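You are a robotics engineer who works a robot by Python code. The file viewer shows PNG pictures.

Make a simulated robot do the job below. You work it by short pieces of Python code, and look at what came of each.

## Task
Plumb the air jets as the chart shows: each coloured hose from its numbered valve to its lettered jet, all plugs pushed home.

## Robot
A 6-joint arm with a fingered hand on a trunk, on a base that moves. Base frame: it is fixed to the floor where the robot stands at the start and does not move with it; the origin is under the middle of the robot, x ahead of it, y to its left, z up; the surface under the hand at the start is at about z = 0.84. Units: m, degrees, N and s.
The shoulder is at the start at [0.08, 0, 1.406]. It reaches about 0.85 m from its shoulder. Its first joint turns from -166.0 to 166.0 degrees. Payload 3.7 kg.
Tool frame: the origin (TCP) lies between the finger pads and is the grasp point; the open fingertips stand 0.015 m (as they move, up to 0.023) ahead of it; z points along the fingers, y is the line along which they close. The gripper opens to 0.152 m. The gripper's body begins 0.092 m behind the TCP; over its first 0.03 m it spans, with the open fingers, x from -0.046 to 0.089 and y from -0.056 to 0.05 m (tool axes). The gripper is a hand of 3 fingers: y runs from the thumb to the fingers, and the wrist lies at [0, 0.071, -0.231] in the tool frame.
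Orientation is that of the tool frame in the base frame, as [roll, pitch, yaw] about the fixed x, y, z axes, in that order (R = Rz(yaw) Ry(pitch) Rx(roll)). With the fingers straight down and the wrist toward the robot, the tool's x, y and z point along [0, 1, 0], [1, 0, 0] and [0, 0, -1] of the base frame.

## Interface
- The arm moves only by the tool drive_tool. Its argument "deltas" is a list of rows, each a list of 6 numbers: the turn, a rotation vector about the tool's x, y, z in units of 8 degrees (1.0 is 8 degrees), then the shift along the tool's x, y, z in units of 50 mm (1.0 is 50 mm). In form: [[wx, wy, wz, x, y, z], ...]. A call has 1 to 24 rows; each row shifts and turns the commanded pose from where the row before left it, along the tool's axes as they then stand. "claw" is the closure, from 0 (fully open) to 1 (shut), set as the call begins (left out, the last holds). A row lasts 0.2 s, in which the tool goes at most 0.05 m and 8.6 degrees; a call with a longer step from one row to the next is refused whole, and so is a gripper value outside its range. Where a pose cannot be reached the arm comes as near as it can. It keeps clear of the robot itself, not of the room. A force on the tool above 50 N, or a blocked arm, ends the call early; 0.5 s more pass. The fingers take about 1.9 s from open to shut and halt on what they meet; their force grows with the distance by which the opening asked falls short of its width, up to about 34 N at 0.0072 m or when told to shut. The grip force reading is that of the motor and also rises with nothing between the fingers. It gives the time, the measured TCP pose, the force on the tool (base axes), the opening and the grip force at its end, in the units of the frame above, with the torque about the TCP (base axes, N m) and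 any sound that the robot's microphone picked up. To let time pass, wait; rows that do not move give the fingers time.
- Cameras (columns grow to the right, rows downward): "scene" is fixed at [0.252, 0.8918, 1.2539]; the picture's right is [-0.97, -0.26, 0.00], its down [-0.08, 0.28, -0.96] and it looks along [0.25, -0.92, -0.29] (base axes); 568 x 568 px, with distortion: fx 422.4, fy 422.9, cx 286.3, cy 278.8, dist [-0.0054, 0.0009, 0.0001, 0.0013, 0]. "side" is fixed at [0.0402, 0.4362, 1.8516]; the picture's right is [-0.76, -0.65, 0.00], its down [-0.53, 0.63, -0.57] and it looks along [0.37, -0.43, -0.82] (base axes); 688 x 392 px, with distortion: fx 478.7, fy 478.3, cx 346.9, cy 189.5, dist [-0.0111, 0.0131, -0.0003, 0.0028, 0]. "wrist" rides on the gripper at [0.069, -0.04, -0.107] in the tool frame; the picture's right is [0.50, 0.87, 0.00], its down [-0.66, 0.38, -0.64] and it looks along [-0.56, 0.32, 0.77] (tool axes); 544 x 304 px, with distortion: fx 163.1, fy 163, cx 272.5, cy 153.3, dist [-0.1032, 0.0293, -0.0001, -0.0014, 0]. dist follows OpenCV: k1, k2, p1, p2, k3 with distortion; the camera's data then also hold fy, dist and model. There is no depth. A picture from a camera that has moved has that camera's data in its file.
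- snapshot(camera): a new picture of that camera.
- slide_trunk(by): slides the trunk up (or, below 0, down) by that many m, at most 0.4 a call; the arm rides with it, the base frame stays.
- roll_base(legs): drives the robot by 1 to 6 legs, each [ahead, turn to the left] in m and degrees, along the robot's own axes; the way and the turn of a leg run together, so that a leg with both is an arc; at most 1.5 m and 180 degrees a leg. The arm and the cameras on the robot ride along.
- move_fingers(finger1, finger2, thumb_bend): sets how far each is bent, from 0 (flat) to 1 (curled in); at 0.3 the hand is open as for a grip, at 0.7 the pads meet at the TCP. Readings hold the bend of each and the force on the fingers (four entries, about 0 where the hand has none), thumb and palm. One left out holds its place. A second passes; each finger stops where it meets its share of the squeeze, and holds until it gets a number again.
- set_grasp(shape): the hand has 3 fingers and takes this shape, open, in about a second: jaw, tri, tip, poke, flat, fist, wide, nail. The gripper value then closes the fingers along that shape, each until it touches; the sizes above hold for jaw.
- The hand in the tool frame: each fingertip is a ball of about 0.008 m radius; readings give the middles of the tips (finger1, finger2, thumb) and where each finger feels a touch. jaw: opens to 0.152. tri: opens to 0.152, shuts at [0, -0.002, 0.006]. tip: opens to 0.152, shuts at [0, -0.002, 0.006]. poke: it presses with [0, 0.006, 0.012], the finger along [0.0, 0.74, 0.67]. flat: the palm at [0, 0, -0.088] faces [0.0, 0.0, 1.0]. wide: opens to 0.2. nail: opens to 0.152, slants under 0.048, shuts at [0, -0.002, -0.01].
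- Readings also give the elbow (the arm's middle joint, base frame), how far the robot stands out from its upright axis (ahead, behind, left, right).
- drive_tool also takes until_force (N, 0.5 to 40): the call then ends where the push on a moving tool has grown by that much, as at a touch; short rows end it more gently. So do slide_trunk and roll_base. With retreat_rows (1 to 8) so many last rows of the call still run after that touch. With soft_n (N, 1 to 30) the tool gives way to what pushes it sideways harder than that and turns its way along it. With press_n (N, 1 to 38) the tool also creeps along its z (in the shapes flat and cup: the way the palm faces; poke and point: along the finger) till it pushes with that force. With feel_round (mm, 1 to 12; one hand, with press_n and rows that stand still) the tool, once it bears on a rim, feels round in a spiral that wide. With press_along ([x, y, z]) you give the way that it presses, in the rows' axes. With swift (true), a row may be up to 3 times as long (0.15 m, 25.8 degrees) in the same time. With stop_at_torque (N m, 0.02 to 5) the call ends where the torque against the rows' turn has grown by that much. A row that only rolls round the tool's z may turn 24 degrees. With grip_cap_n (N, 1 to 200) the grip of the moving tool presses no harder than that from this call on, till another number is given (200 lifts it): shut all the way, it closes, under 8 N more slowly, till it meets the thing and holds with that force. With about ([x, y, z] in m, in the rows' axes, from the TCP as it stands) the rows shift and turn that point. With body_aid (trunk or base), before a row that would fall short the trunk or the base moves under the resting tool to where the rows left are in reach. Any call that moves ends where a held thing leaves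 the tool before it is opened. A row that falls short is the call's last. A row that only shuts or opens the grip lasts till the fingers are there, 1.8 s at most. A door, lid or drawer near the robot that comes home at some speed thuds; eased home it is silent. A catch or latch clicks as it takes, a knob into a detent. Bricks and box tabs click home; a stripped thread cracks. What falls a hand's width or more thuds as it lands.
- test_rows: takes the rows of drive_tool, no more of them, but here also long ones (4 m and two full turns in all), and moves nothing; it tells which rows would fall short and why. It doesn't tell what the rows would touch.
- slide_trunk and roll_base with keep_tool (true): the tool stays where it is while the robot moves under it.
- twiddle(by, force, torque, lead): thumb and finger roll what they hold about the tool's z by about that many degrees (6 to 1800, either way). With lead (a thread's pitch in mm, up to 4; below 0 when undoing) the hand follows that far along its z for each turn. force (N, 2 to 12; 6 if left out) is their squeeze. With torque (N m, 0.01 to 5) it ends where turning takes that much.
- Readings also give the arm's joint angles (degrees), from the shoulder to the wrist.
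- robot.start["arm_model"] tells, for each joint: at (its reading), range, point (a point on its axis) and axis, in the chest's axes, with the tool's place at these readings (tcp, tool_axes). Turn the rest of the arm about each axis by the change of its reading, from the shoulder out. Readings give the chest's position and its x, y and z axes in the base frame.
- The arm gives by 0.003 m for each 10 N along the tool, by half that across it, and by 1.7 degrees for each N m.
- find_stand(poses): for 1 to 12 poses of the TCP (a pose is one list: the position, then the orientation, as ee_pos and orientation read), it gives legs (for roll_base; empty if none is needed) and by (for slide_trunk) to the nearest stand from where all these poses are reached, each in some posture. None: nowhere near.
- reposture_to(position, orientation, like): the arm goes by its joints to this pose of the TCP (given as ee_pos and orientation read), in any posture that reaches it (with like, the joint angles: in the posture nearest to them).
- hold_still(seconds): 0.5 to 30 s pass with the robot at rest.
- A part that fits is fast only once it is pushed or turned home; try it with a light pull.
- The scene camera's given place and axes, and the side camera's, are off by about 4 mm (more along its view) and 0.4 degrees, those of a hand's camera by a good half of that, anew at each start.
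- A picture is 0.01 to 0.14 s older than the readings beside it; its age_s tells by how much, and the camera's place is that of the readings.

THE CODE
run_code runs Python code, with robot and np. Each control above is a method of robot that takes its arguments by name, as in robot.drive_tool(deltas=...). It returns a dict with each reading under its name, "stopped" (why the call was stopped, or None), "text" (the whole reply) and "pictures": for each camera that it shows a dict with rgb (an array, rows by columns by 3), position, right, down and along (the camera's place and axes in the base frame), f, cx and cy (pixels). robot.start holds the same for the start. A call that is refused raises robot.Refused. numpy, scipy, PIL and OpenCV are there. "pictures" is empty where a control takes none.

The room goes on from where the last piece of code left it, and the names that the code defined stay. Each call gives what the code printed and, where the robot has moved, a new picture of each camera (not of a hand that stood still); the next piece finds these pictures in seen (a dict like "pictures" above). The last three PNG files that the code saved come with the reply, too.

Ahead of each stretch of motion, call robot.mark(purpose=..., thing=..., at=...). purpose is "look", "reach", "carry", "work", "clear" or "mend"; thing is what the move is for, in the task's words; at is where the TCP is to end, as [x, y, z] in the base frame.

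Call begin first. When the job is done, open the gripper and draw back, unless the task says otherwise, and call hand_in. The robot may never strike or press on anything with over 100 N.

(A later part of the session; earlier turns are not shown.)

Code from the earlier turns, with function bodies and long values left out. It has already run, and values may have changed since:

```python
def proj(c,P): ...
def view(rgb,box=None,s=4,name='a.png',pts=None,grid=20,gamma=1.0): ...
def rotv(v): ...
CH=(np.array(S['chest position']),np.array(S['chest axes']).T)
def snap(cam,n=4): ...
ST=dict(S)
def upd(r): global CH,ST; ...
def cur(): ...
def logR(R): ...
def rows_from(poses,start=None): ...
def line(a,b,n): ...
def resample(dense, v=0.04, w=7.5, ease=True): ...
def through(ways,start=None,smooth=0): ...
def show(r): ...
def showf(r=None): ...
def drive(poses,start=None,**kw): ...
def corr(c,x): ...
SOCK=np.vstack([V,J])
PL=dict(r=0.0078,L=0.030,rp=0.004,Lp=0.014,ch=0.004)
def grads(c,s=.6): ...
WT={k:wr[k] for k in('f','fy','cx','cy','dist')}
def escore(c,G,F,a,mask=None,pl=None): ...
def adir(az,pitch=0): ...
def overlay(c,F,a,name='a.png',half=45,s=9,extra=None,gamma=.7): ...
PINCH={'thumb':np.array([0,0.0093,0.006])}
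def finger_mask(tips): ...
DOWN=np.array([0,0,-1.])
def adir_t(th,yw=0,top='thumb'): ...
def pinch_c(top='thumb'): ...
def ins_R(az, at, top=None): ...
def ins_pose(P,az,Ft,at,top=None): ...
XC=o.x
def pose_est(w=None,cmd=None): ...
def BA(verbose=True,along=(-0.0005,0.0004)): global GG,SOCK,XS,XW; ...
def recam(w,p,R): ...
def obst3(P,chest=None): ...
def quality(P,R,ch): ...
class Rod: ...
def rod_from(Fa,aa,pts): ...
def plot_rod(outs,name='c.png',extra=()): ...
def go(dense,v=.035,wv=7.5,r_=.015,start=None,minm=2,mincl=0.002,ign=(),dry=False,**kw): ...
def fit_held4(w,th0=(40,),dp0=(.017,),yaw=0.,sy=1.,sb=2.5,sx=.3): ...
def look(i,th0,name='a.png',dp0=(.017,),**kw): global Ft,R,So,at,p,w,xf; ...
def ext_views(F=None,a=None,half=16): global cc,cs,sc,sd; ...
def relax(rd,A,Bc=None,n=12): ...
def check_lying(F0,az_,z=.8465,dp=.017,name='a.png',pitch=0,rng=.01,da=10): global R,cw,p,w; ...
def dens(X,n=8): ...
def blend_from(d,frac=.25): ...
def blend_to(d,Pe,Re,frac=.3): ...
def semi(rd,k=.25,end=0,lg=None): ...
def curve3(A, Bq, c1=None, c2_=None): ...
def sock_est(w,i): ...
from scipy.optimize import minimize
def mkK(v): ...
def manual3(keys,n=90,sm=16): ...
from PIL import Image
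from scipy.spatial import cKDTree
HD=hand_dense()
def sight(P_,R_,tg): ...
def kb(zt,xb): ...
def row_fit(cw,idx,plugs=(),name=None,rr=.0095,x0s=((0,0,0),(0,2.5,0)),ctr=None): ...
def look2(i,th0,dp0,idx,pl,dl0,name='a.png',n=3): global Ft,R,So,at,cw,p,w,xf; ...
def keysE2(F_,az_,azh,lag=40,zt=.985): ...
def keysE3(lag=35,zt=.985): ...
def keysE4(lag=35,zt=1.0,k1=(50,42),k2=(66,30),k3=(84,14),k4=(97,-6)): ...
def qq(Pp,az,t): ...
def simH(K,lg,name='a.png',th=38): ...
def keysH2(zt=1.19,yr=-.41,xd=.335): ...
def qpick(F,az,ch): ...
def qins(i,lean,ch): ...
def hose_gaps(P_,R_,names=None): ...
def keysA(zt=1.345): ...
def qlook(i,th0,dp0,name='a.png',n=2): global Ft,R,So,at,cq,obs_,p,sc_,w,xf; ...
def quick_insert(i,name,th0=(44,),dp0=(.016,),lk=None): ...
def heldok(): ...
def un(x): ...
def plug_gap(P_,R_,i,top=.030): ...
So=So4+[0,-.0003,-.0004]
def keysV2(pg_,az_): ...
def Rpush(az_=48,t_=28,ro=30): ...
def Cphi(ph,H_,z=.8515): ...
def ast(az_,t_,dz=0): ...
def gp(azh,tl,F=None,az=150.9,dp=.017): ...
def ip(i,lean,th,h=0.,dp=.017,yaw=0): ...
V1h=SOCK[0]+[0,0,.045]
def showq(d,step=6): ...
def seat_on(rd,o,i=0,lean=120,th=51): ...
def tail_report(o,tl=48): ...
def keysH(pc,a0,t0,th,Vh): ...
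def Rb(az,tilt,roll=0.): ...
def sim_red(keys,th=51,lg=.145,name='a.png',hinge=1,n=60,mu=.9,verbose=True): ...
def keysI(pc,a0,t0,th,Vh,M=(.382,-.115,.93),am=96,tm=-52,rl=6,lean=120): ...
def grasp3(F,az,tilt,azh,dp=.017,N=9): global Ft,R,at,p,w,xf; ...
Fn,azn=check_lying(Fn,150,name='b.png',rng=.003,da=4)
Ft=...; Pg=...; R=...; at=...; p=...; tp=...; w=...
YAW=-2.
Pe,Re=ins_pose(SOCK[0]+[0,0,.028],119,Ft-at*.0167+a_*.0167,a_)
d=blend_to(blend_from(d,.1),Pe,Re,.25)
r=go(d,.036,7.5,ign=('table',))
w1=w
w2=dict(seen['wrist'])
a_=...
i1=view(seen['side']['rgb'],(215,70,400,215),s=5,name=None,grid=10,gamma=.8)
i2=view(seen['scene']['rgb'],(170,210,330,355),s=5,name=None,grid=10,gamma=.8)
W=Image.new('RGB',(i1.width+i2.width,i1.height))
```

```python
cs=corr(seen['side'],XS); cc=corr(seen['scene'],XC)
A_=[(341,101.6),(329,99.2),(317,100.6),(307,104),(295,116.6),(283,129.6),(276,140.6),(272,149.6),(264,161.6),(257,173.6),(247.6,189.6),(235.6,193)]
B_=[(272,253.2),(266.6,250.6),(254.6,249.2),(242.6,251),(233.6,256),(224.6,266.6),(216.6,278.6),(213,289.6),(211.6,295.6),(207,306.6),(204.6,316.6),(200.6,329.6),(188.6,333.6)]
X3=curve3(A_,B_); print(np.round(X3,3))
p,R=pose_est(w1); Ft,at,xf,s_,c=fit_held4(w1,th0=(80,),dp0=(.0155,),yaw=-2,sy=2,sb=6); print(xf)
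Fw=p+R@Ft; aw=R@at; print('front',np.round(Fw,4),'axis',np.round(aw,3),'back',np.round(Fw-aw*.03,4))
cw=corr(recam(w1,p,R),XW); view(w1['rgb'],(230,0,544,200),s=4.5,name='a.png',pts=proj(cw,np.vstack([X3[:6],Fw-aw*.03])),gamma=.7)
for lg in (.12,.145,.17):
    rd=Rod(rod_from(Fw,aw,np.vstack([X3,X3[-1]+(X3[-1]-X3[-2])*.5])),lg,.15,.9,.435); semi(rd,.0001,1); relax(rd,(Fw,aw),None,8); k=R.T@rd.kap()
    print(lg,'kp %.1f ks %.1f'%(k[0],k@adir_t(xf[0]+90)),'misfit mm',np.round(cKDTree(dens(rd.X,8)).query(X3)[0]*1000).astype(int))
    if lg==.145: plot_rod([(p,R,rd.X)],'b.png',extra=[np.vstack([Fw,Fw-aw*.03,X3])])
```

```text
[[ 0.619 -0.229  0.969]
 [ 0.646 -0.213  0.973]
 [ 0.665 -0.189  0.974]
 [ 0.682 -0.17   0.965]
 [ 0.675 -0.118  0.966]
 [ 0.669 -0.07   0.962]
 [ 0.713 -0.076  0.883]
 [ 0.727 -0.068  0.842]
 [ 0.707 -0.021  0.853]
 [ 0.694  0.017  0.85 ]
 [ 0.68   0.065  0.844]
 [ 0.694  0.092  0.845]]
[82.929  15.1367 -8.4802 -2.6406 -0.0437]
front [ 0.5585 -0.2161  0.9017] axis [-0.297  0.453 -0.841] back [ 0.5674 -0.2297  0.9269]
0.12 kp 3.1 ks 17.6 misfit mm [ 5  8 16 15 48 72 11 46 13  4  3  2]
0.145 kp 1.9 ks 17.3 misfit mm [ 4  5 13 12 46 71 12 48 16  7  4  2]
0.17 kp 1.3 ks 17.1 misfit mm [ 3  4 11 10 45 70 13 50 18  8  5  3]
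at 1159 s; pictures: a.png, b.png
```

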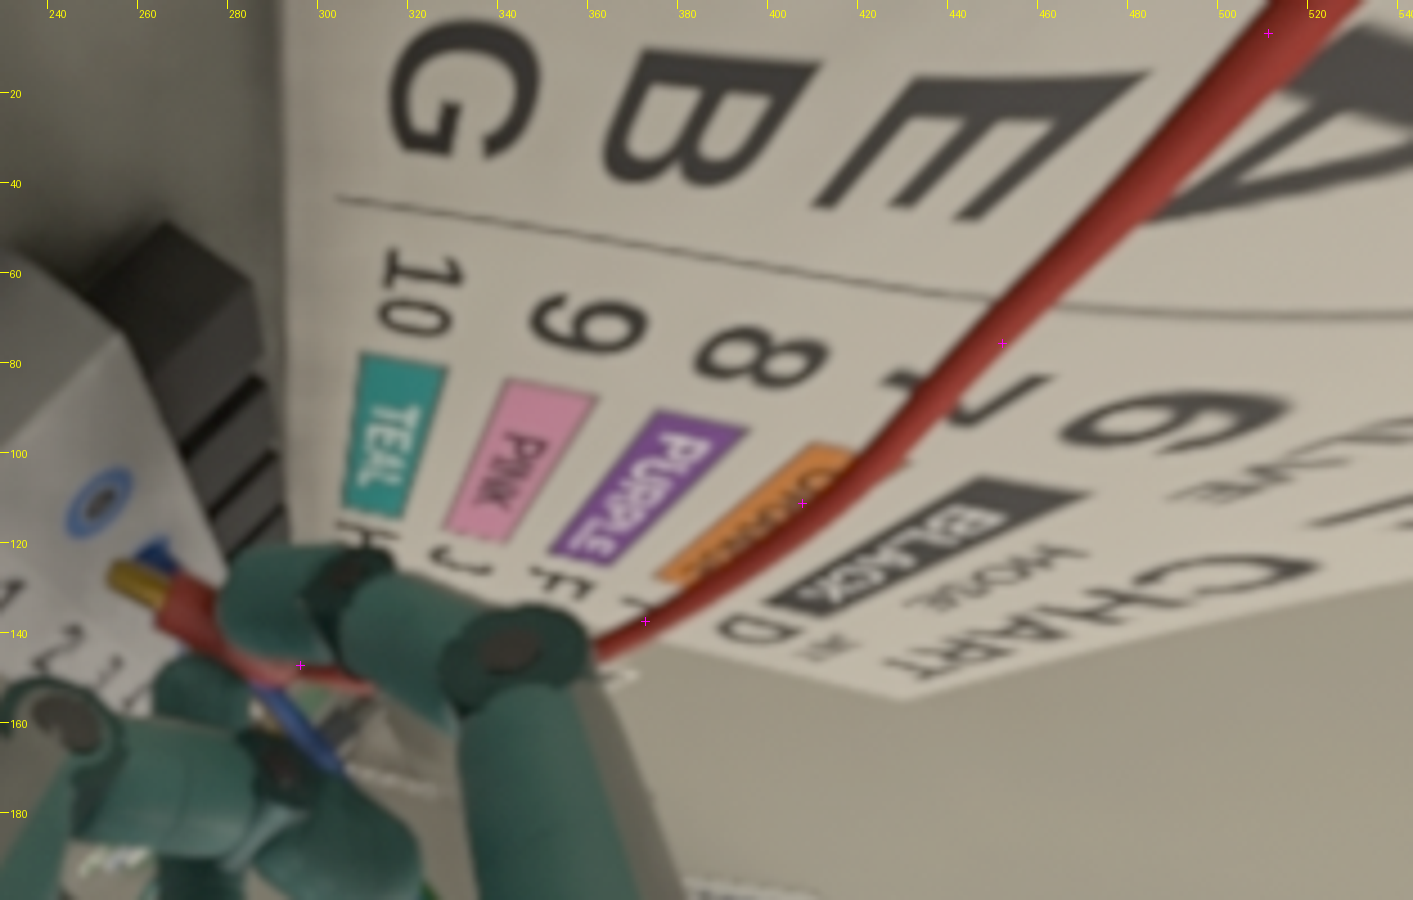

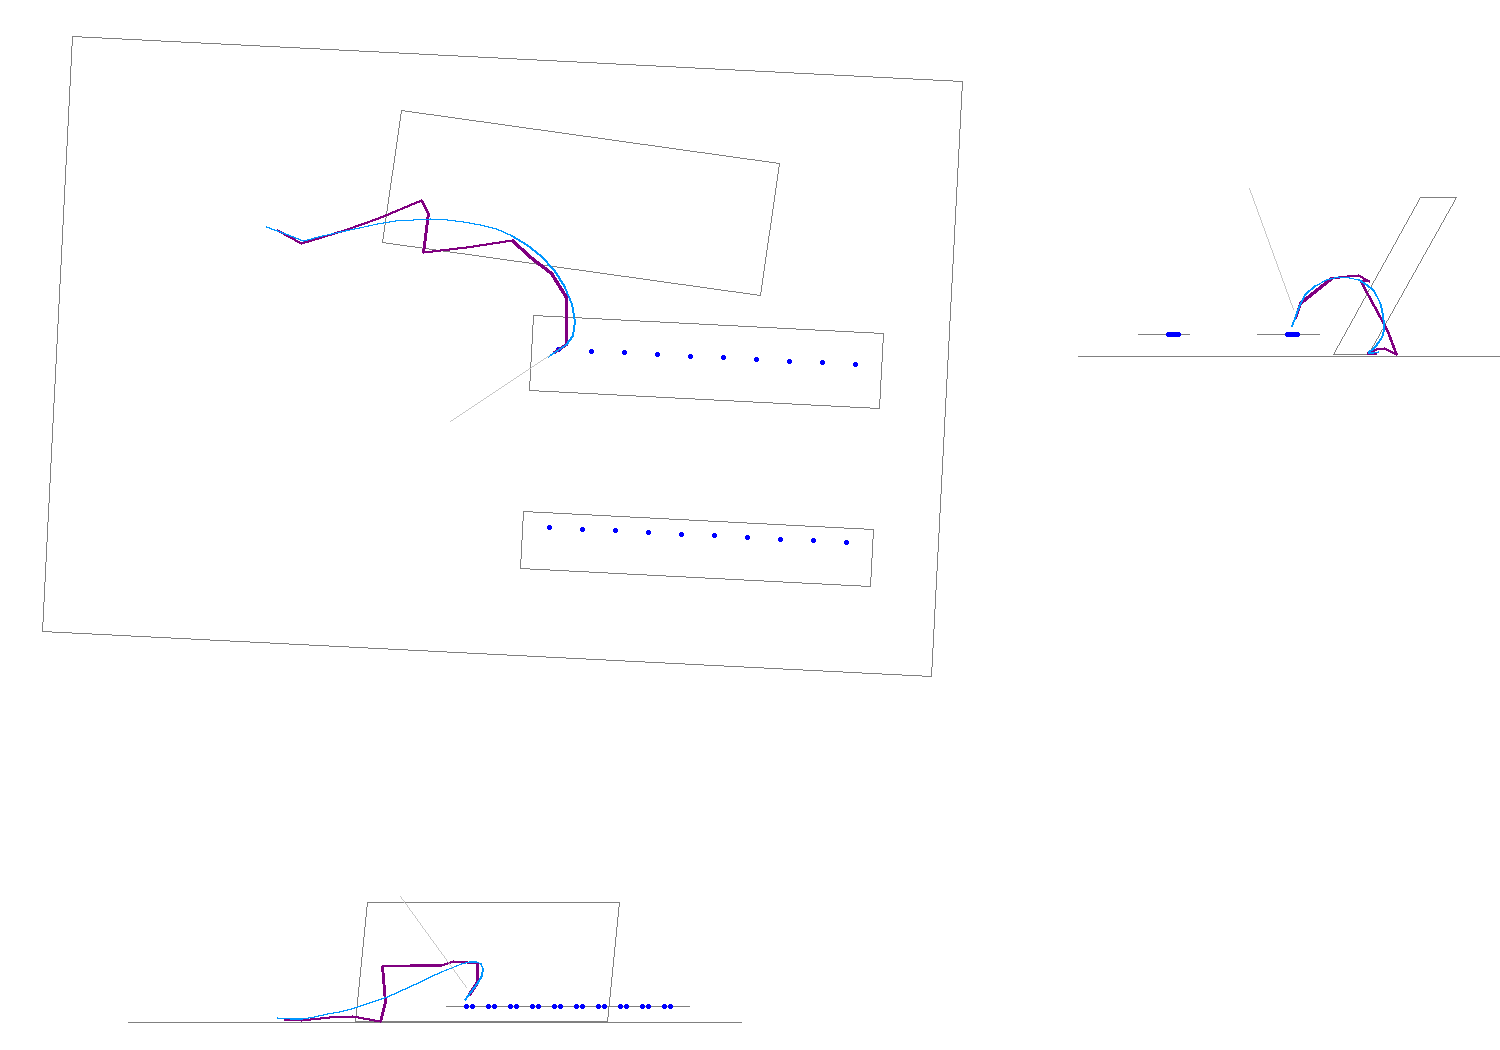

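```python
RS=.0035
for yw,sy in ((-2,1),(-4,1.5),(-4,6),(-6,1)):
    F_,a_,x_,s_,c=fit_held4(w1,th0=(80,),dp0=(.0155,),yaw=yw,sy=sy,sb=6); print(np.round(x_,1),round(s_,3),'ball-socket',np.round((p+R@(F_+a_*(PL['Lp']-RS))-So)*1000,1),'axis',np.round(R@a_,3))
Ft,at,xf,s_,c=fit_held4(w1,th0=(80,),dp0=(.0155,),yaw=-4,sy=1.5,sb=6); YAW=-4.
ballt=Ft+at*(PL['Lp']-RS)
def hand_obst(P_,R_):
    C_=HD[0]@R_.T+P_; o=obst3(C_); return {k:(round(float((v-HD[1]).min())*1000,1),np.round(HD[0][(v-HD[1]).argmin()]*1000).astype(int).tolist()) for k,v in o.items() if (v-HD[1]).min()<.02}
print(len(HD[0]),np.round(HD[1].min(),4))
for lean in (119,110,100):
    for thh in (60,68,74,80):
        for depth in (.0,.008):
            a_=adir_t(thh,xf[3]); R_=ins_R(lean,a_); P_=So-[0,0,depth]-R_@ballt
            print(lean,thh,depth,int(quality(P_,R_,CH)[0]),hand_obst(P_,R_),{k:v[0] for k,v in hose_gaps(P_,R_).items()})
```

```text
[83.  15.3 -8.5 -2.5 -0.1] 0.626 ball-socket [-7.4  8.3 17.9] axis [-0.296  0.455 -0.84 ]
[80.  15.6 -8.6 -4.5 -0.1] 0.63 ball-socket [-7.5  6.6 17.3] axis [-0.3    0.399 -0.867]
[79.8 15.6 -8.6 -4.8 -0. ] 0.631 ball-socket [-7.6  6.5 17.3] axis [-0.304  0.394 -0.867]
[74.4 16.5 -8.8 -7.2 -0.1] 0.636 ball-socket [-7.3  3.7 16.1] axis [-0.294  0.299 -0.908]
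112 0.0062
119 60 0.0 48 {'valve': (12.9, [0, -21, -33]), 'plugs': (14.3, [-15, 9, 3])} {'yellow': 0}
119 60 0.008 50 {'valve': (5.4, [0, -21, -33]), 'plugs': (14.3, [-15, 9, 3])} {'yellow': 3}
119 68 0.0 42 {'valve': (7.0, [0, -21, -33]), 'plugs': (17.5, [-15, 9, 3])} {'yellow': 2}
119 68 0.008 43 {'valve': (0.3, [0, -21, -33]), 'plugs': (17.5, [-15, 9, 3])} {'yellow': 6}
119 74 0.0 37 {'valve': (1.9, [0, -21, -33]), 'plugs': (19.2, [-12, 7, 5])} {'yellow': 3}
119 74 0.008 38 {'valve': (-3.7, [0, -21, -33]), 'plugs': (19.2, [-12, 7, 5])} {'yellow': 7}
119 80 0.0 34 {'table': (17.6, [0, -40, -84]), 'valve': (-4.8, [0, -21, -33]), 'plugs': (19.5, [-15, 9, 3])} {'yellow': 0}
119 80 0.008 35 {'table': (9.6, [0, -40, -84]), 'valve': (-9.5, [0, -17, -32]), 'plugs': (19.5, [-15, 9, 3])} {'yellow': 7}
110 60 0.0 46 {'valve': (14.3, [0, -21, -33]), 'plugs': (16.3, [-10, 6, 7])} {}
110 60 0.008 47 {'valve': (7.5, [0, -21, -33]), 'plugs': (16.3, [-10, 6, 7])} {}
110 68 0.0 49 {'valve': (9.4, [0, -21, -33]), 'plugs': (19.3, [-10, 6, 7])} {}
110 68 0.008 50 {'valve': (3.9, [0, -21, -33]), 'plugs': (19.3, [-10, 6, 7])} {}
110 74 0.0 43 {'valve': (5.1, [0, -21, -33])} {}
110 74 0.008 45 {'valve': (0.6, [0, -17, -32])} {}
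110 80 0.0 36 {'table': (17.6, [0, -40, -84]), 'valve': (-1.3, [0, -21, -33])} {}
110 80 0.008 38 {'table': (9.6, [0, -40, -84]), 'valve': (-4.4, [0, -17, -32])} {}
100 60 0.0 43 {'valve': (16.0, [0, -21, -33]), 'plugs': (17.9, [-10, 6, 7])} {}
100 60 0.008 45 {'valve': (8.3, [-10, 6, 7]), 'plugs': (17.9, [-10, 6, 7])} {}
100 68 0.0 51 {'valve': (12.0, [0, -21, -33])} {}
100 68 0.008 53 {'valve': (6.8, [0, -17, -32])} {}
100 74 0.0 56 {'valve': (8.7, [0, -21, -33])} {}
100 74 0.008 54 {'valve': (4.3, [0, -14, -30])} {}
100 80 0.0 45 {'table': (17.6, [0, -40, -84]), 'valve': (3.7, [0, -21, -33])} {}
100 80 0.008 47 {'table': (9.6, [0, -40, -84]), 'valve': (0.1, [0, -14, -30])} {}
at 1159 s; pictures: none, as the robot has not moved
```

```python
def look3(i,name='a.png',n=3,sy=1.0):
    global w,Ft,at,p,R,So,xf,ballt,cw
    w=snap('wrist',n); Ft,at,xf,s_,c=fit_held4(w,th0=(xf[0],),dp0=(xf[1]/1000,),yaw=YAW,sy=sy,sb=12); p,R,So,obs,cw=sock_est(w,i); ballt=Ft+at*(PL['Lp']-RS)
    print('fit',np.round(xf,1),round(s_,2),'rings',np.round((So-SOCK[i])*1000,1),obs,'| ball-socket mm',np.round((p+R@ballt-So)*1000,1),'axis deg',np.round(np.degrees(np.arcsin((R@at)[:2])),1))
    overlay(c,Ft,at,name,half=32,s=14,gamma=.55,extra=np.vstack([proj(cw,So),proj(c,ballt)]))
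YAW=-4.5
P1=So+[0,0,RS+.002]-R@ballt
robot.mark(purpose='carry',thing='red hose to valve 1',at=[float(v) for v in P1])
ps=resample(through([(p+(P1-p)*[.8,.8,.55],R),(P1,R)],start=(p,R),smooth=2),.005,5)
r=drive(ps+[ps[-1]],start=(p,R),until_force=3); showf(); look3(0)
```

```text
t 1160.4 stop None pos [0.5625, -0.2164, 0.9061] rpy [129.9, -1.8, 31.2] F [-0.7, 0.0, -0.6] w 0.0374 ff 9.4 q [36.7, 3.3, 0.0, 89.4, -4.6, -83.4, 36.9] chest [0.1182, -0.0077, 1.4708]
bend [0.68, 0.69, 1.0] forces [9.8, 8.9, 0.1, 0.0, 0.0, 0.1] tips [[0.0111, 0.0062, 0.0059], [-0.011, 0.0066, 0.0035], [0.0007, 0.0301, -0.0405]] {'touch': [[0.0067, 0.0095, 0.0122], [-0.0066, 0.009, 0.0122], None]}
fit [81.3 15.4 -8.4 -4.8 -0.1] 0.64 rings [ 1.4  0.8 -0.8] [('1', 0.78)] | ball-socket mm [-0.6  0.1  7.3] axis deg [-18.4  24.4]
at 1161 s; pictures: scene, wrist, side, a.png
```

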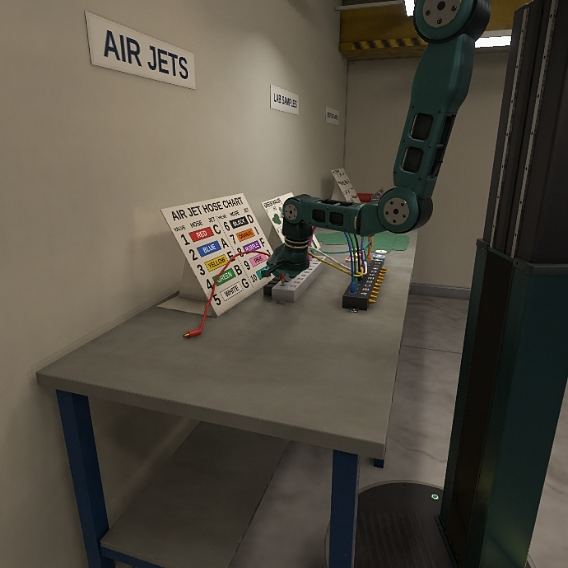

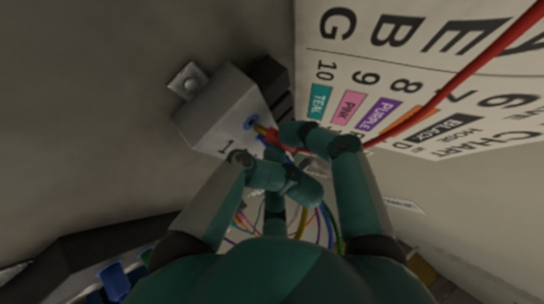

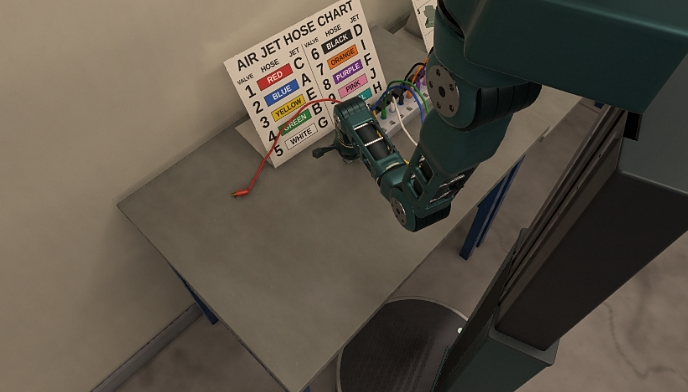

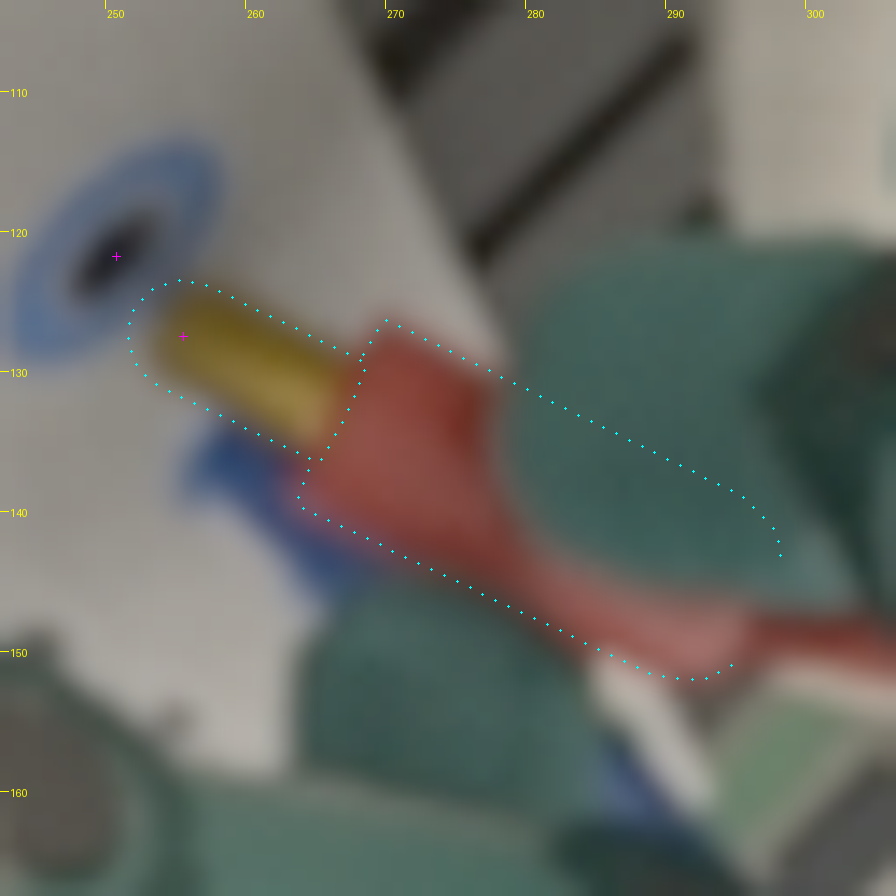

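```python
ballt=Ft+at*(PL['Lp']-RS-.0007)
P1=So+[0,0,.0005]-R@ballt; print(np.round((P1-p)*1000,1))
Pa=np.array([P1[0],P1[1],p[2]-.002])
ps=[(Pa,R)]+line((Pa,R),(P1,R),6)+[(P1,R)]*2
r=drive(ps,start=(p,R),until_force=1.8); showf(); print(ST['wrist_torque'],ST.get('mean force')); look3(0)
```

```text
[ 0.4  0.2 -7.4]
t 1165.0 stop stopped in row 3: the force on the tool changed by as much as was asked; the commanded pose now lies on the row's line, as far along as the tool got pos [0.5635, -0.2173, 0.9042] rpy [129.9, -1.8, 31.2] F [-1.1, 0.1, 1.1] w 0.0372 ff 9.1 q [36.7, 3.4, 0.0, 88.7, -4.6, -82.8, 36.9] chest [0.1181, -0.0076, 1.4708]
bend [0.68, 0.69, 1.0] forces [9.2, 8.3, 0.1, 0.0, 0.1, 0.0] tips [[0.0111, 0.0062, 0.0059], [-0.011, 0.0066, 0.0035], [-0.0001, 0.029, -0.0412]] {'touch': [[0.0072, 0.0089, 0.0123], [-0.0062, 0.0091, 0.0112], None]}
[-0.02, 0.03, -0.01] None
fit [82.9 15.2 -8.1 -4.7 -0.1] 0.64 rings [ 1.6  0.7 -0.7] [('1', 0.75)] | ball-socket mm [-0.7  0.7  5.3] axis deg [-19.1  25.6]
at 1165 s; pictures: scene, wrist, side, a.png
```

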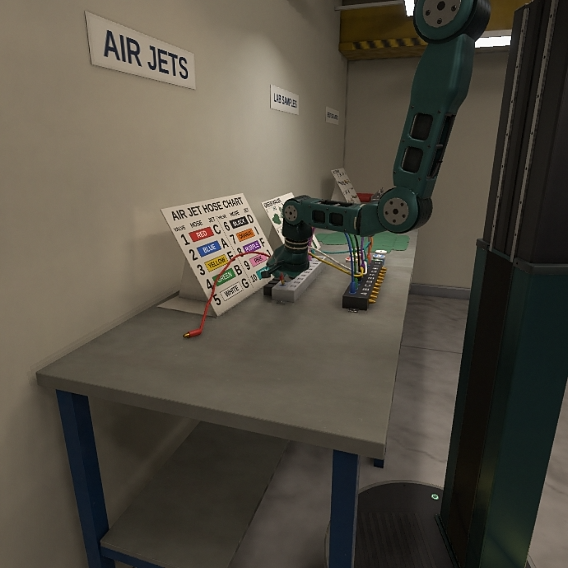

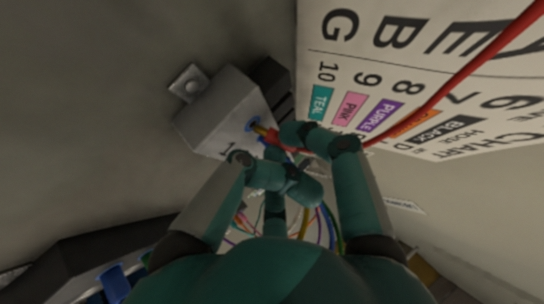

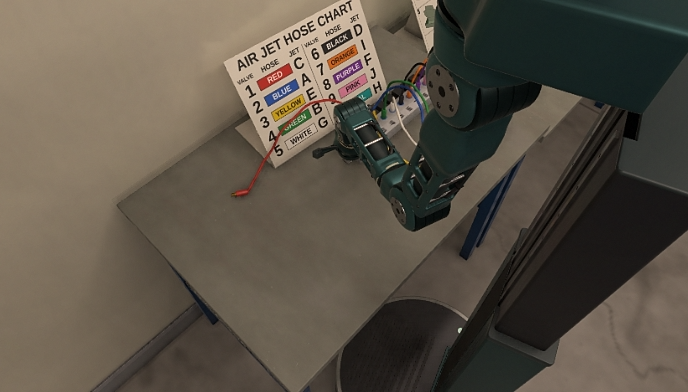

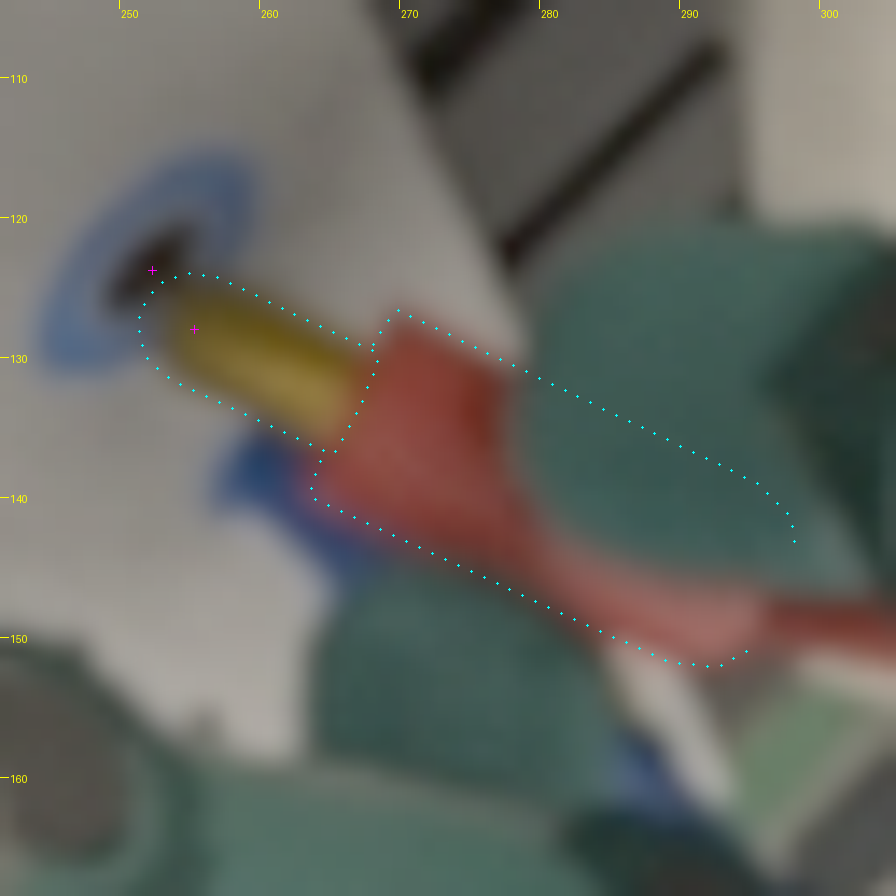

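```python
w=snap('wrist',8); p,R,So,obs,cw=sock_est(w,0)
c=corr(WT,XW); c['rgb']=w['rgb']; mk=finger_mask(ST['fingertips']); G=grads(c); C0=pinch_c(); C0[0]=0
def un_(x):
    a=adir_t(x[0],x[3]); return C0+a*x[1]/1000+adir_t(x[0]+90,0)*x[2]/1000+adir_t(0,90)*x[4]/1000,a
res_={}
for sx_ in (0,-.9):
    for yw in (-2,-4,-6,-8,-10,-12,-14):
        f=lambda y:-escore(c,G,*un_(np.r_[y,yw,sx_]),mk)
        o=min([minimize(f,x0,method='Nelder-Mead',options=dict(xatol=.03,fatol=1e-5,initial_simplex=x0+np.vstack([np.zeros(3),np.diag([3,1.,1])]))) for x0 in (np.array([89+1.5*yw,15.5,-8.5]),np.array([86+1.5*yw,16.5,-10.]))],key=lambda o:o.fun)
        F_,a_=un_(np.r_[o.x,yw,sx_]); res_[(sx_,yw)]=(F_,a_)
        print(sx_,yw,np.round(o.x,1),round(-o.fun,3),'ball',np.round((p+R@(F_+a_*(PL['Lp']-RS))-So)*1000,1),'axis',np.round(np.degrees(np.arcsin((R@a_)[:2])),1))
ims=[overlay(c,*res_[k],None,half=30,s=13,gamma=.55,extra=proj(cw,So)) for k in ((0,-4),(0,-10))]
W=Image.new('RGB',(ims[0].width*2,ims[0].height)); W.paste(ims[0],(0,0)); W.paste(ims[1],(ims[0].width,0)); W.save('a.png')
scene=snap('scene',8); cc=corr(scene,XC)
ims=[overlay(cc,p+R@res_[k][0],R@res_[k][1],None,half=14,s=26,gamma=.6,extra=proj(cc,So)) for k in ((0,-4),(0,-10))]
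W=Image.new('RGB',(ims[0].width*2,ims[0].height)); W.paste(ims[0],(0,0)); W.paste(ims[1],(ims[0].width,0)); W.save('b.png')
```

```text
0 -2 [87.3 14.8 -7.7] 0.634 ball [-0.7  3.2  6.4] axis [-18.7  30.7]
0 -4 [83.9 15.2 -7.9] 0.639 ball [-0.7  1.4  5.5] axis [-18.9  26.8]
0 -6 [81.1 15.5 -8.1] 0.643 ball [-0.8 -0.2  4.9] axis [-19.4  23.4]
0 -8 [77.2 16.1 -8.2] 0.644 ball [-0.8 -2.2  4. ] axis [-19.2  19.1]
0 -10 [73.9 16.2 -8.4] 0.655 ball [-0.6 -4.2  3.6] axis [-19.3  15.3]
0 -12 [70.6 16.7 -8.6] 0.664 ball [-0.7 -6.1  3.1] axis [-19.3  11.5]
0 -14 [67.  17.3 -8.8] 0.669 ball [-0.6 -8.3  2.6] axis [-19.1   7.5]
-0.9 -2 [86.6 14.6 -9.1] 0.641 ball [-0.7  1.4  5.7] axis [-18.4  30.2]
-0.9 -4 [83.9 15.  -9.3] 0.645 ball [-0.8 -0.1  4.9] axis [-18.9  26.9]
-0.9 -6 [81.1 15.2 -9.5] 0.648 ball [-0.9 -1.8  4.4] axis [-19.4  23.4]
-0.9 -8 [76.4 16.  -9.6] 0.651 ball [-0.6 -4.1  3.3] axis [-18.8  18.5]
-0.9 -10 [73.7 16.2 -9.9] 0.661 ball [-0.7 -5.9  3. ] axis [-19.2  15.2]
-0.9 -12 [ 70.1  16.8 -10.1] 0.669 ball [-0.6 -8.   2.4] axis [-19.1  11.2]
-0.9 -14 [ 66.7  17.4 -10.4] 0.673 ball [ -0.6 -10.2   2. ] axis [-19.    7.3]
at 1165 s; pictures: a.png, b.png
```

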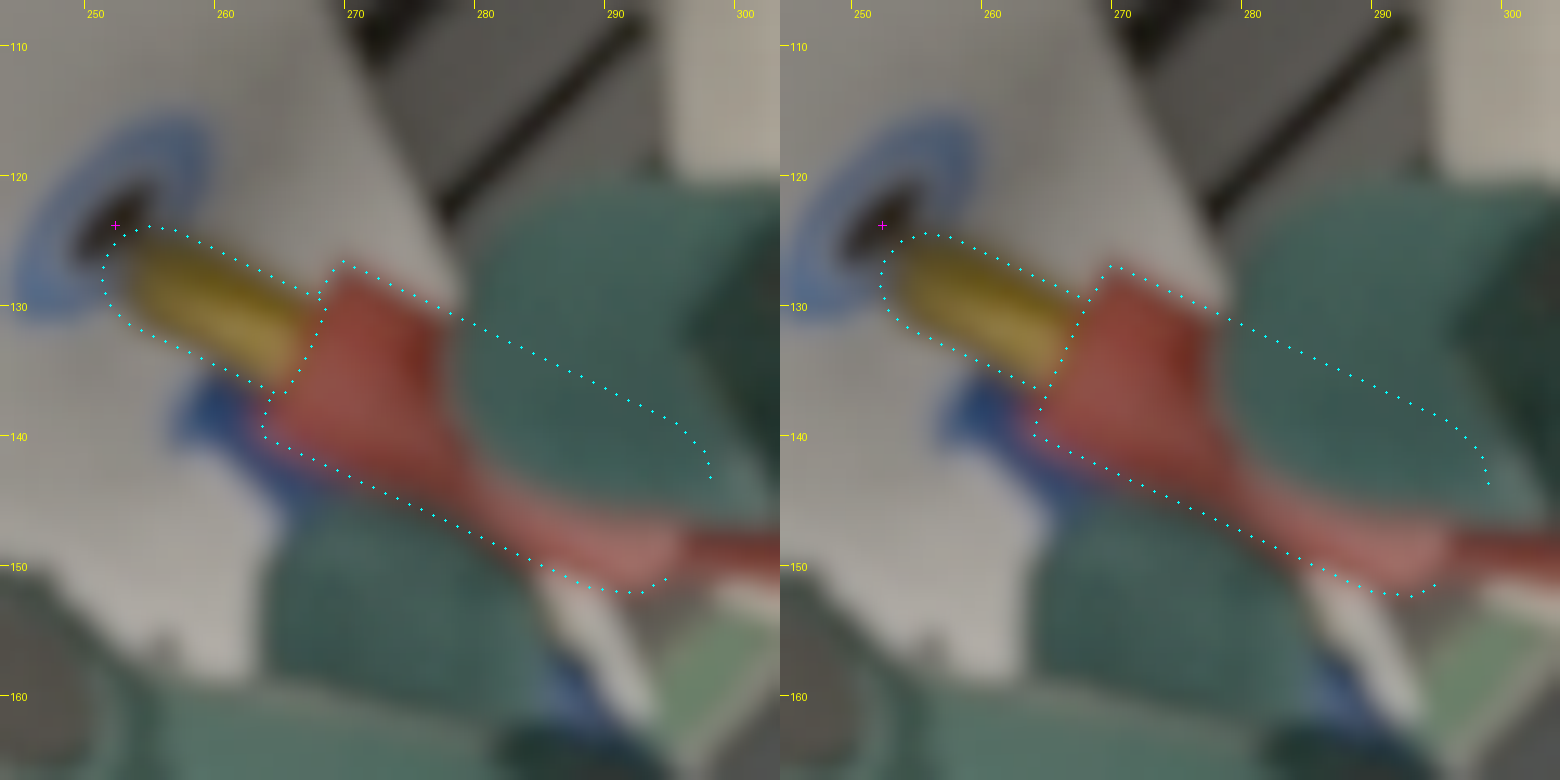

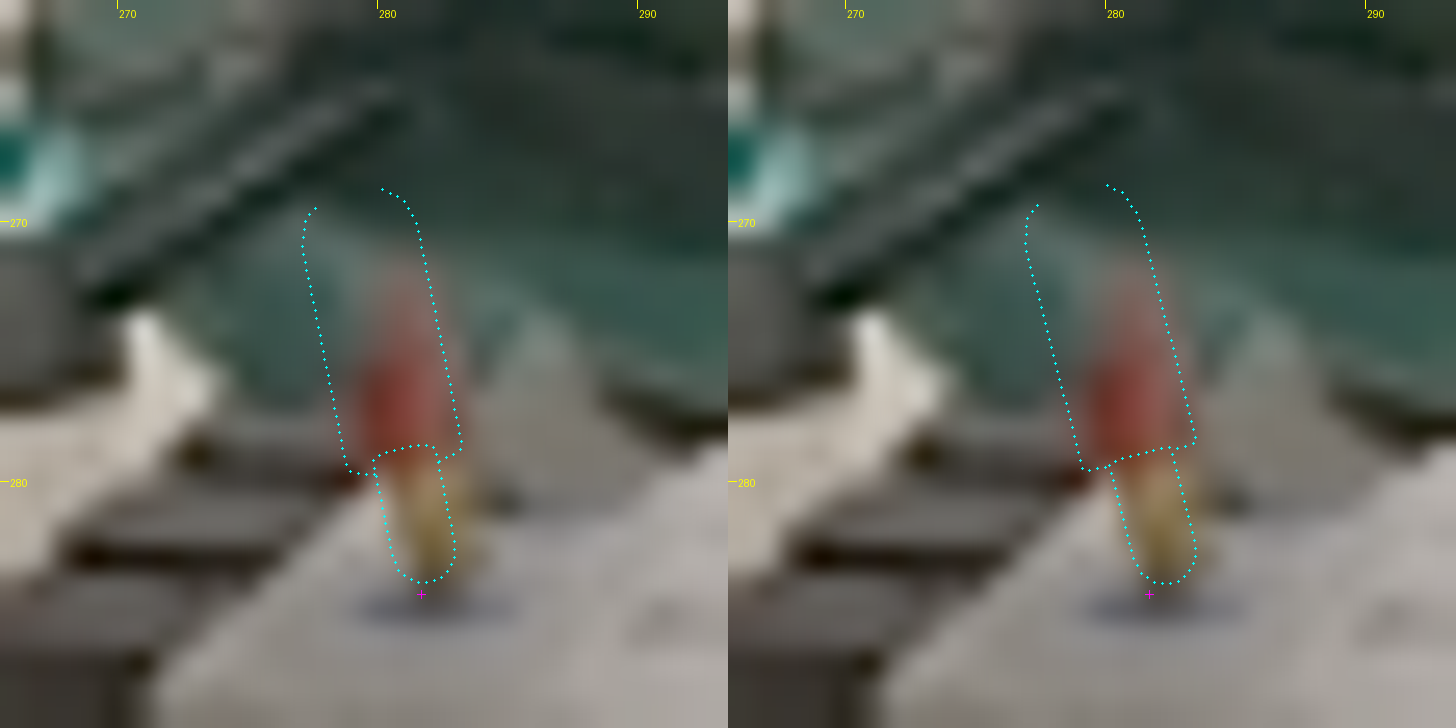

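```python
YAW=-10.5; xf=np.array([73.2,16.3,-8.5,-10.5,0.]); Ft,at=un_(xf); ballt=Ft+at*(PL['Lp']-RS); e0=p+R@ballt-So; print(np.round(e0*1000,1))
Pa=p+[.0003,.0015,.0012]; Pb=p+[.0006,.005,.0008]; P1=p+[.0006,.005,-.0045]
ps=[(Pa,R),(Pb,R)]+line((Pb,R),(P1,R),6)+[(P1,R)]*2
r=drive(ps,start=(p,R),until_force=2.2); showf(); print(ST['wrist_torque'],ST.get('mean force')); look3(0,sy=.5)
```

```text
[-0.7 -4.6  3.5]
t 1167.4 stop stopped in row 10: the force on the tool changed by as much as was asked; the commanded pose now lies on the row's line, as far along as the tool got pos [0.5636, -0.2127, 0.9019] rpy [129.8, -1.9, 31.3] F [-0.5, -0.4, -0.7] w 0.0374 ff 9.3 q [35.7, 3.1, 0.0, 88.4, -4.8, -82.3, 37.9] chest [0.118, -0.0076, 1.4708]
bend [0.68, 0.69, 1.0] forces [10.0, 9.4, 0.0, 0.1, 0.0, 0.0] tips [[0.0111, 0.0062, 0.0059], [-0.011, 0.0066, 0.0035], [0.0005, 0.0299, -0.0412]] {'touch': [[0.0079, 0.0094, 0.0127], [-0.0066, 0.009, 0.0122], None]}
[0.01, 0.1, -0.03] [-1.13, -1.0, 1.46]
fit [ 72.4  16.2  -8.8 -10.7  -0.1] 0.66 rings [ 1.1  0.7 -0.8] [('1', 0.72)] | ball-socket mm [0.1 0.2 0.9] axis deg [-19.   13.6]
at 1167 s; pictures: scene, wrist, side, a.png
```

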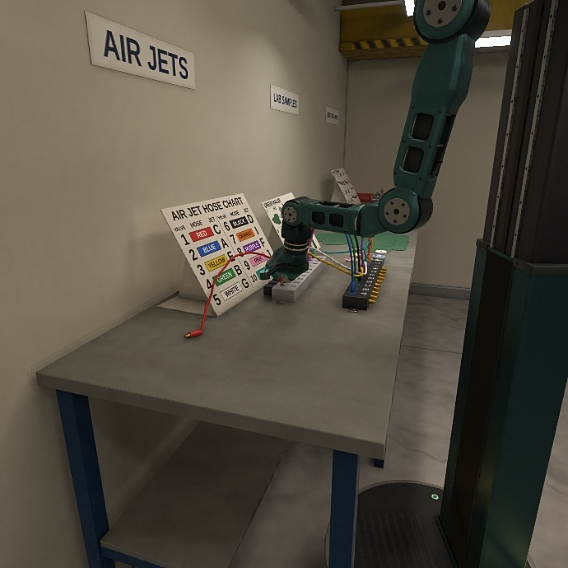

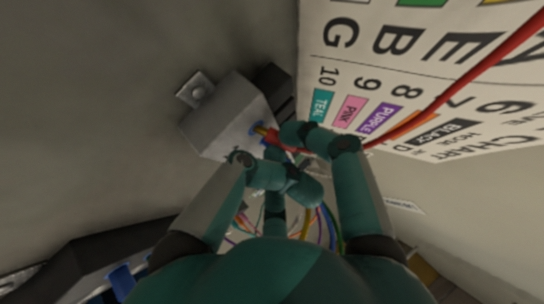

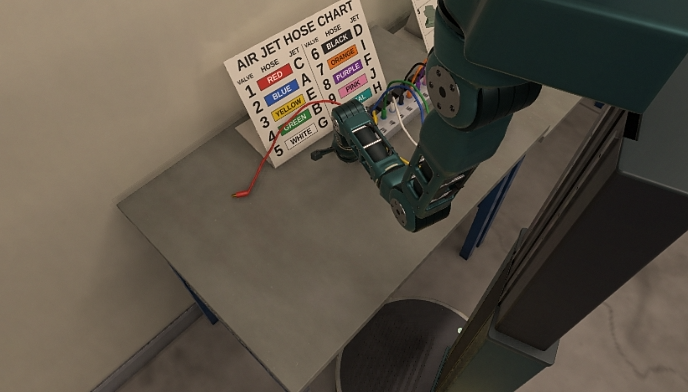

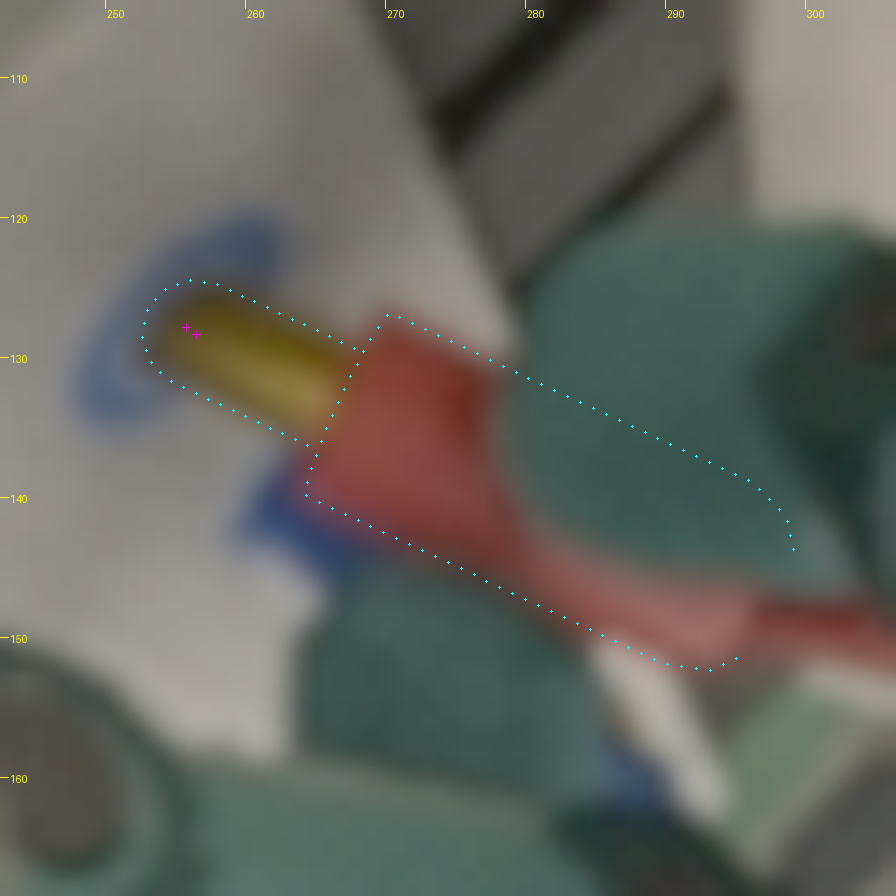

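```python
Rf=ins_R(110,at); wv=logR(R.T@Rf); print('turn',np.degrees(np.linalg.norm(wv)))
ps=[]; n=9
for k in range(1,n+1):
    u=k/n; s_=u*u*(3-2*u)*.5+u*.5; Rk=R@rotv(wv*s_); z=.0004-.002*s_**2
    ps.append((So+[0,0,z]-Rk@ballt,Rk))
for z in (-.003,-.0045,-.006): ps.append((So+[0,0,z]-Rf@ballt,Rf))
for x in (ps[4],ps[8],ps[-1]): print(int(quality(*x,CH)[0]),hand_obst(*x),{k:v[0] for k,v in hose_gaps(*x).items()})
print(robot.test_rows(deltas=rows_from(ps,(p,R)))['text'][:100])
print(np.round([ (ps[0][0]-p)*1000],1))
```

```text
turn 28.878312618031362
43 {'valve': (11.9, [0, -21, -33]), 'plugs': (17.6, [-17, 10, 1])} {'yellow': -3}
35 {'valve': (1.3, [0, -21, -33]), 'plugs': (19.6, [-15, 9, 3])} {'yellow': -3}
35 {'valve': (-2.4, [0, -21, -33]), 'plugs': (19.6, [-15, 9, 3])} {'yellow': 0}
every row is in reach
fingertips at the last pose, as now bent (base frame): [[0.563, -0.206, 0.897]
[[-1.   0.2 -0.6]]
at 1167 s; pictures: scene, wrist, side
```

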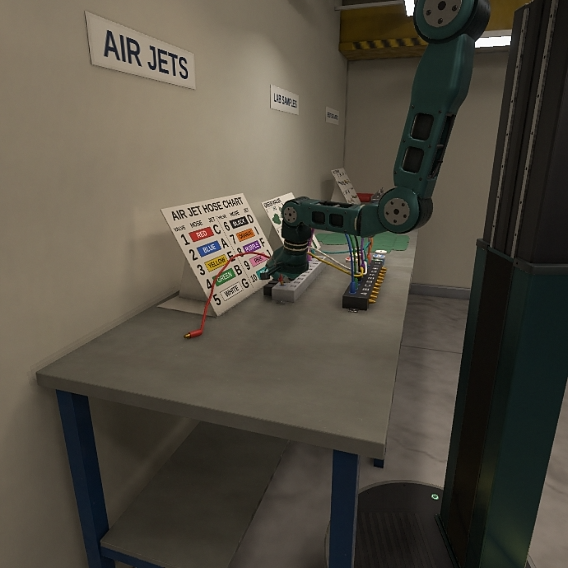

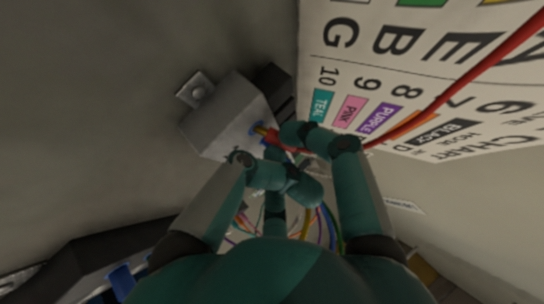

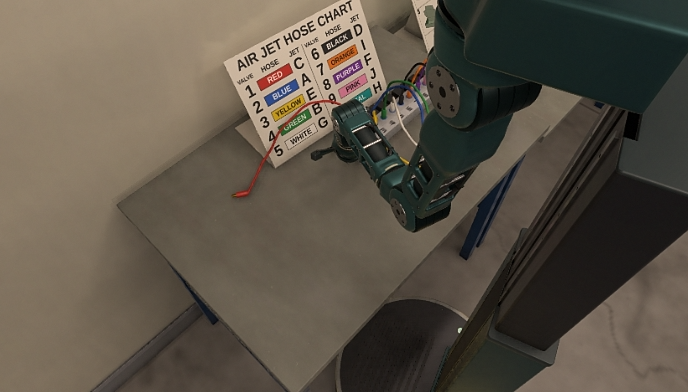

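```python
a2=adir_t(70.5,-10.7); Rf=ins_R(103,a2); wv=logR(R.T@Rf); print('turn',np.degrees(np.linalg.norm(wv)))
pin_c=Ft-at*.0162; ball2=pin_c+a2*(.0162+PL['Lp']-RS)
ps=[]; n=9
for k in range(1,n+1):
    u=k/n; s_=u*u*(3-2*u)*.5+u*.5; Rk=R@rotv(wv*s_); z=.0003-.002*s_**2
    ps.append((So+[0,0,z]-Rk@(ballt+(ball2-ballt)*s_),Rk))
for z in (-.003,-.0045,-.006): ps.append((So+[0,0,z]-Rf@ball2,Rf))
hb=hand_obst(*ps[-1]); print(hb,hose_gaps(*ps[-1]))
if hb['valve'][0]>-.5:
    robot.mark(purpose='work',thing='red plug into valve 1',at=[float(v) for v in ps[-1][0]])
    r=drive(ps+[ps[-1]],start=(p,R),until_force=5); showf(); print(ST['wrist_torque'],ST.get('mean force'),ST.get('heard')); look3(0,sy=1.5)
```

```text
turn 23.146276397748256
{'valve': (3.5, [0, -21, -33])} {'yellow': (6, [0.464, -0.196, 0.945], [-35, 20, -84])}
t 1170.5 stop stopped in row 13: the force on the tool changed by as much as was asked; the commanded pose now lies on the row's line, as far along as the tool got pos [0.5538, -0.2073, 0.895] rpy [109.3, -10.7, 40.4] F [0.3, 0.0, -1.4] w 0.0373 ff 9.8 q [37.2, -8.8, 0.0, 85.8, -7.1, -45.2, 33.2] chest [0.1185, -0.0075, 1.4707]
bend [0.68, 0.69, 1.0] forces [10.3, 9.5, 0.1, 0.0, 0.0, 0.1] tips [[0.0111, 0.0062, 0.0059], [-0.011, 0.0066, 0.0035], [0.0005, 0.0299, -0.0412]] {'touch': [[0.0073, 0.0084, 0.0107], [-0.0059, 0.01, 0.0122], None]}
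[0.04, 0.03, -0.01] None None
fit [ 70.9  16.6  -9.1 -10.9  -0. ] 0.54 rings [2.5 1.  0. ] [('arcs', np.float64(5.6))] | ball-socket mm [-0.4 -0.8 -3.5] axis deg [-0.3 -0. ]
at 1171 s; pictures: scene, wrist, side, a.png
```

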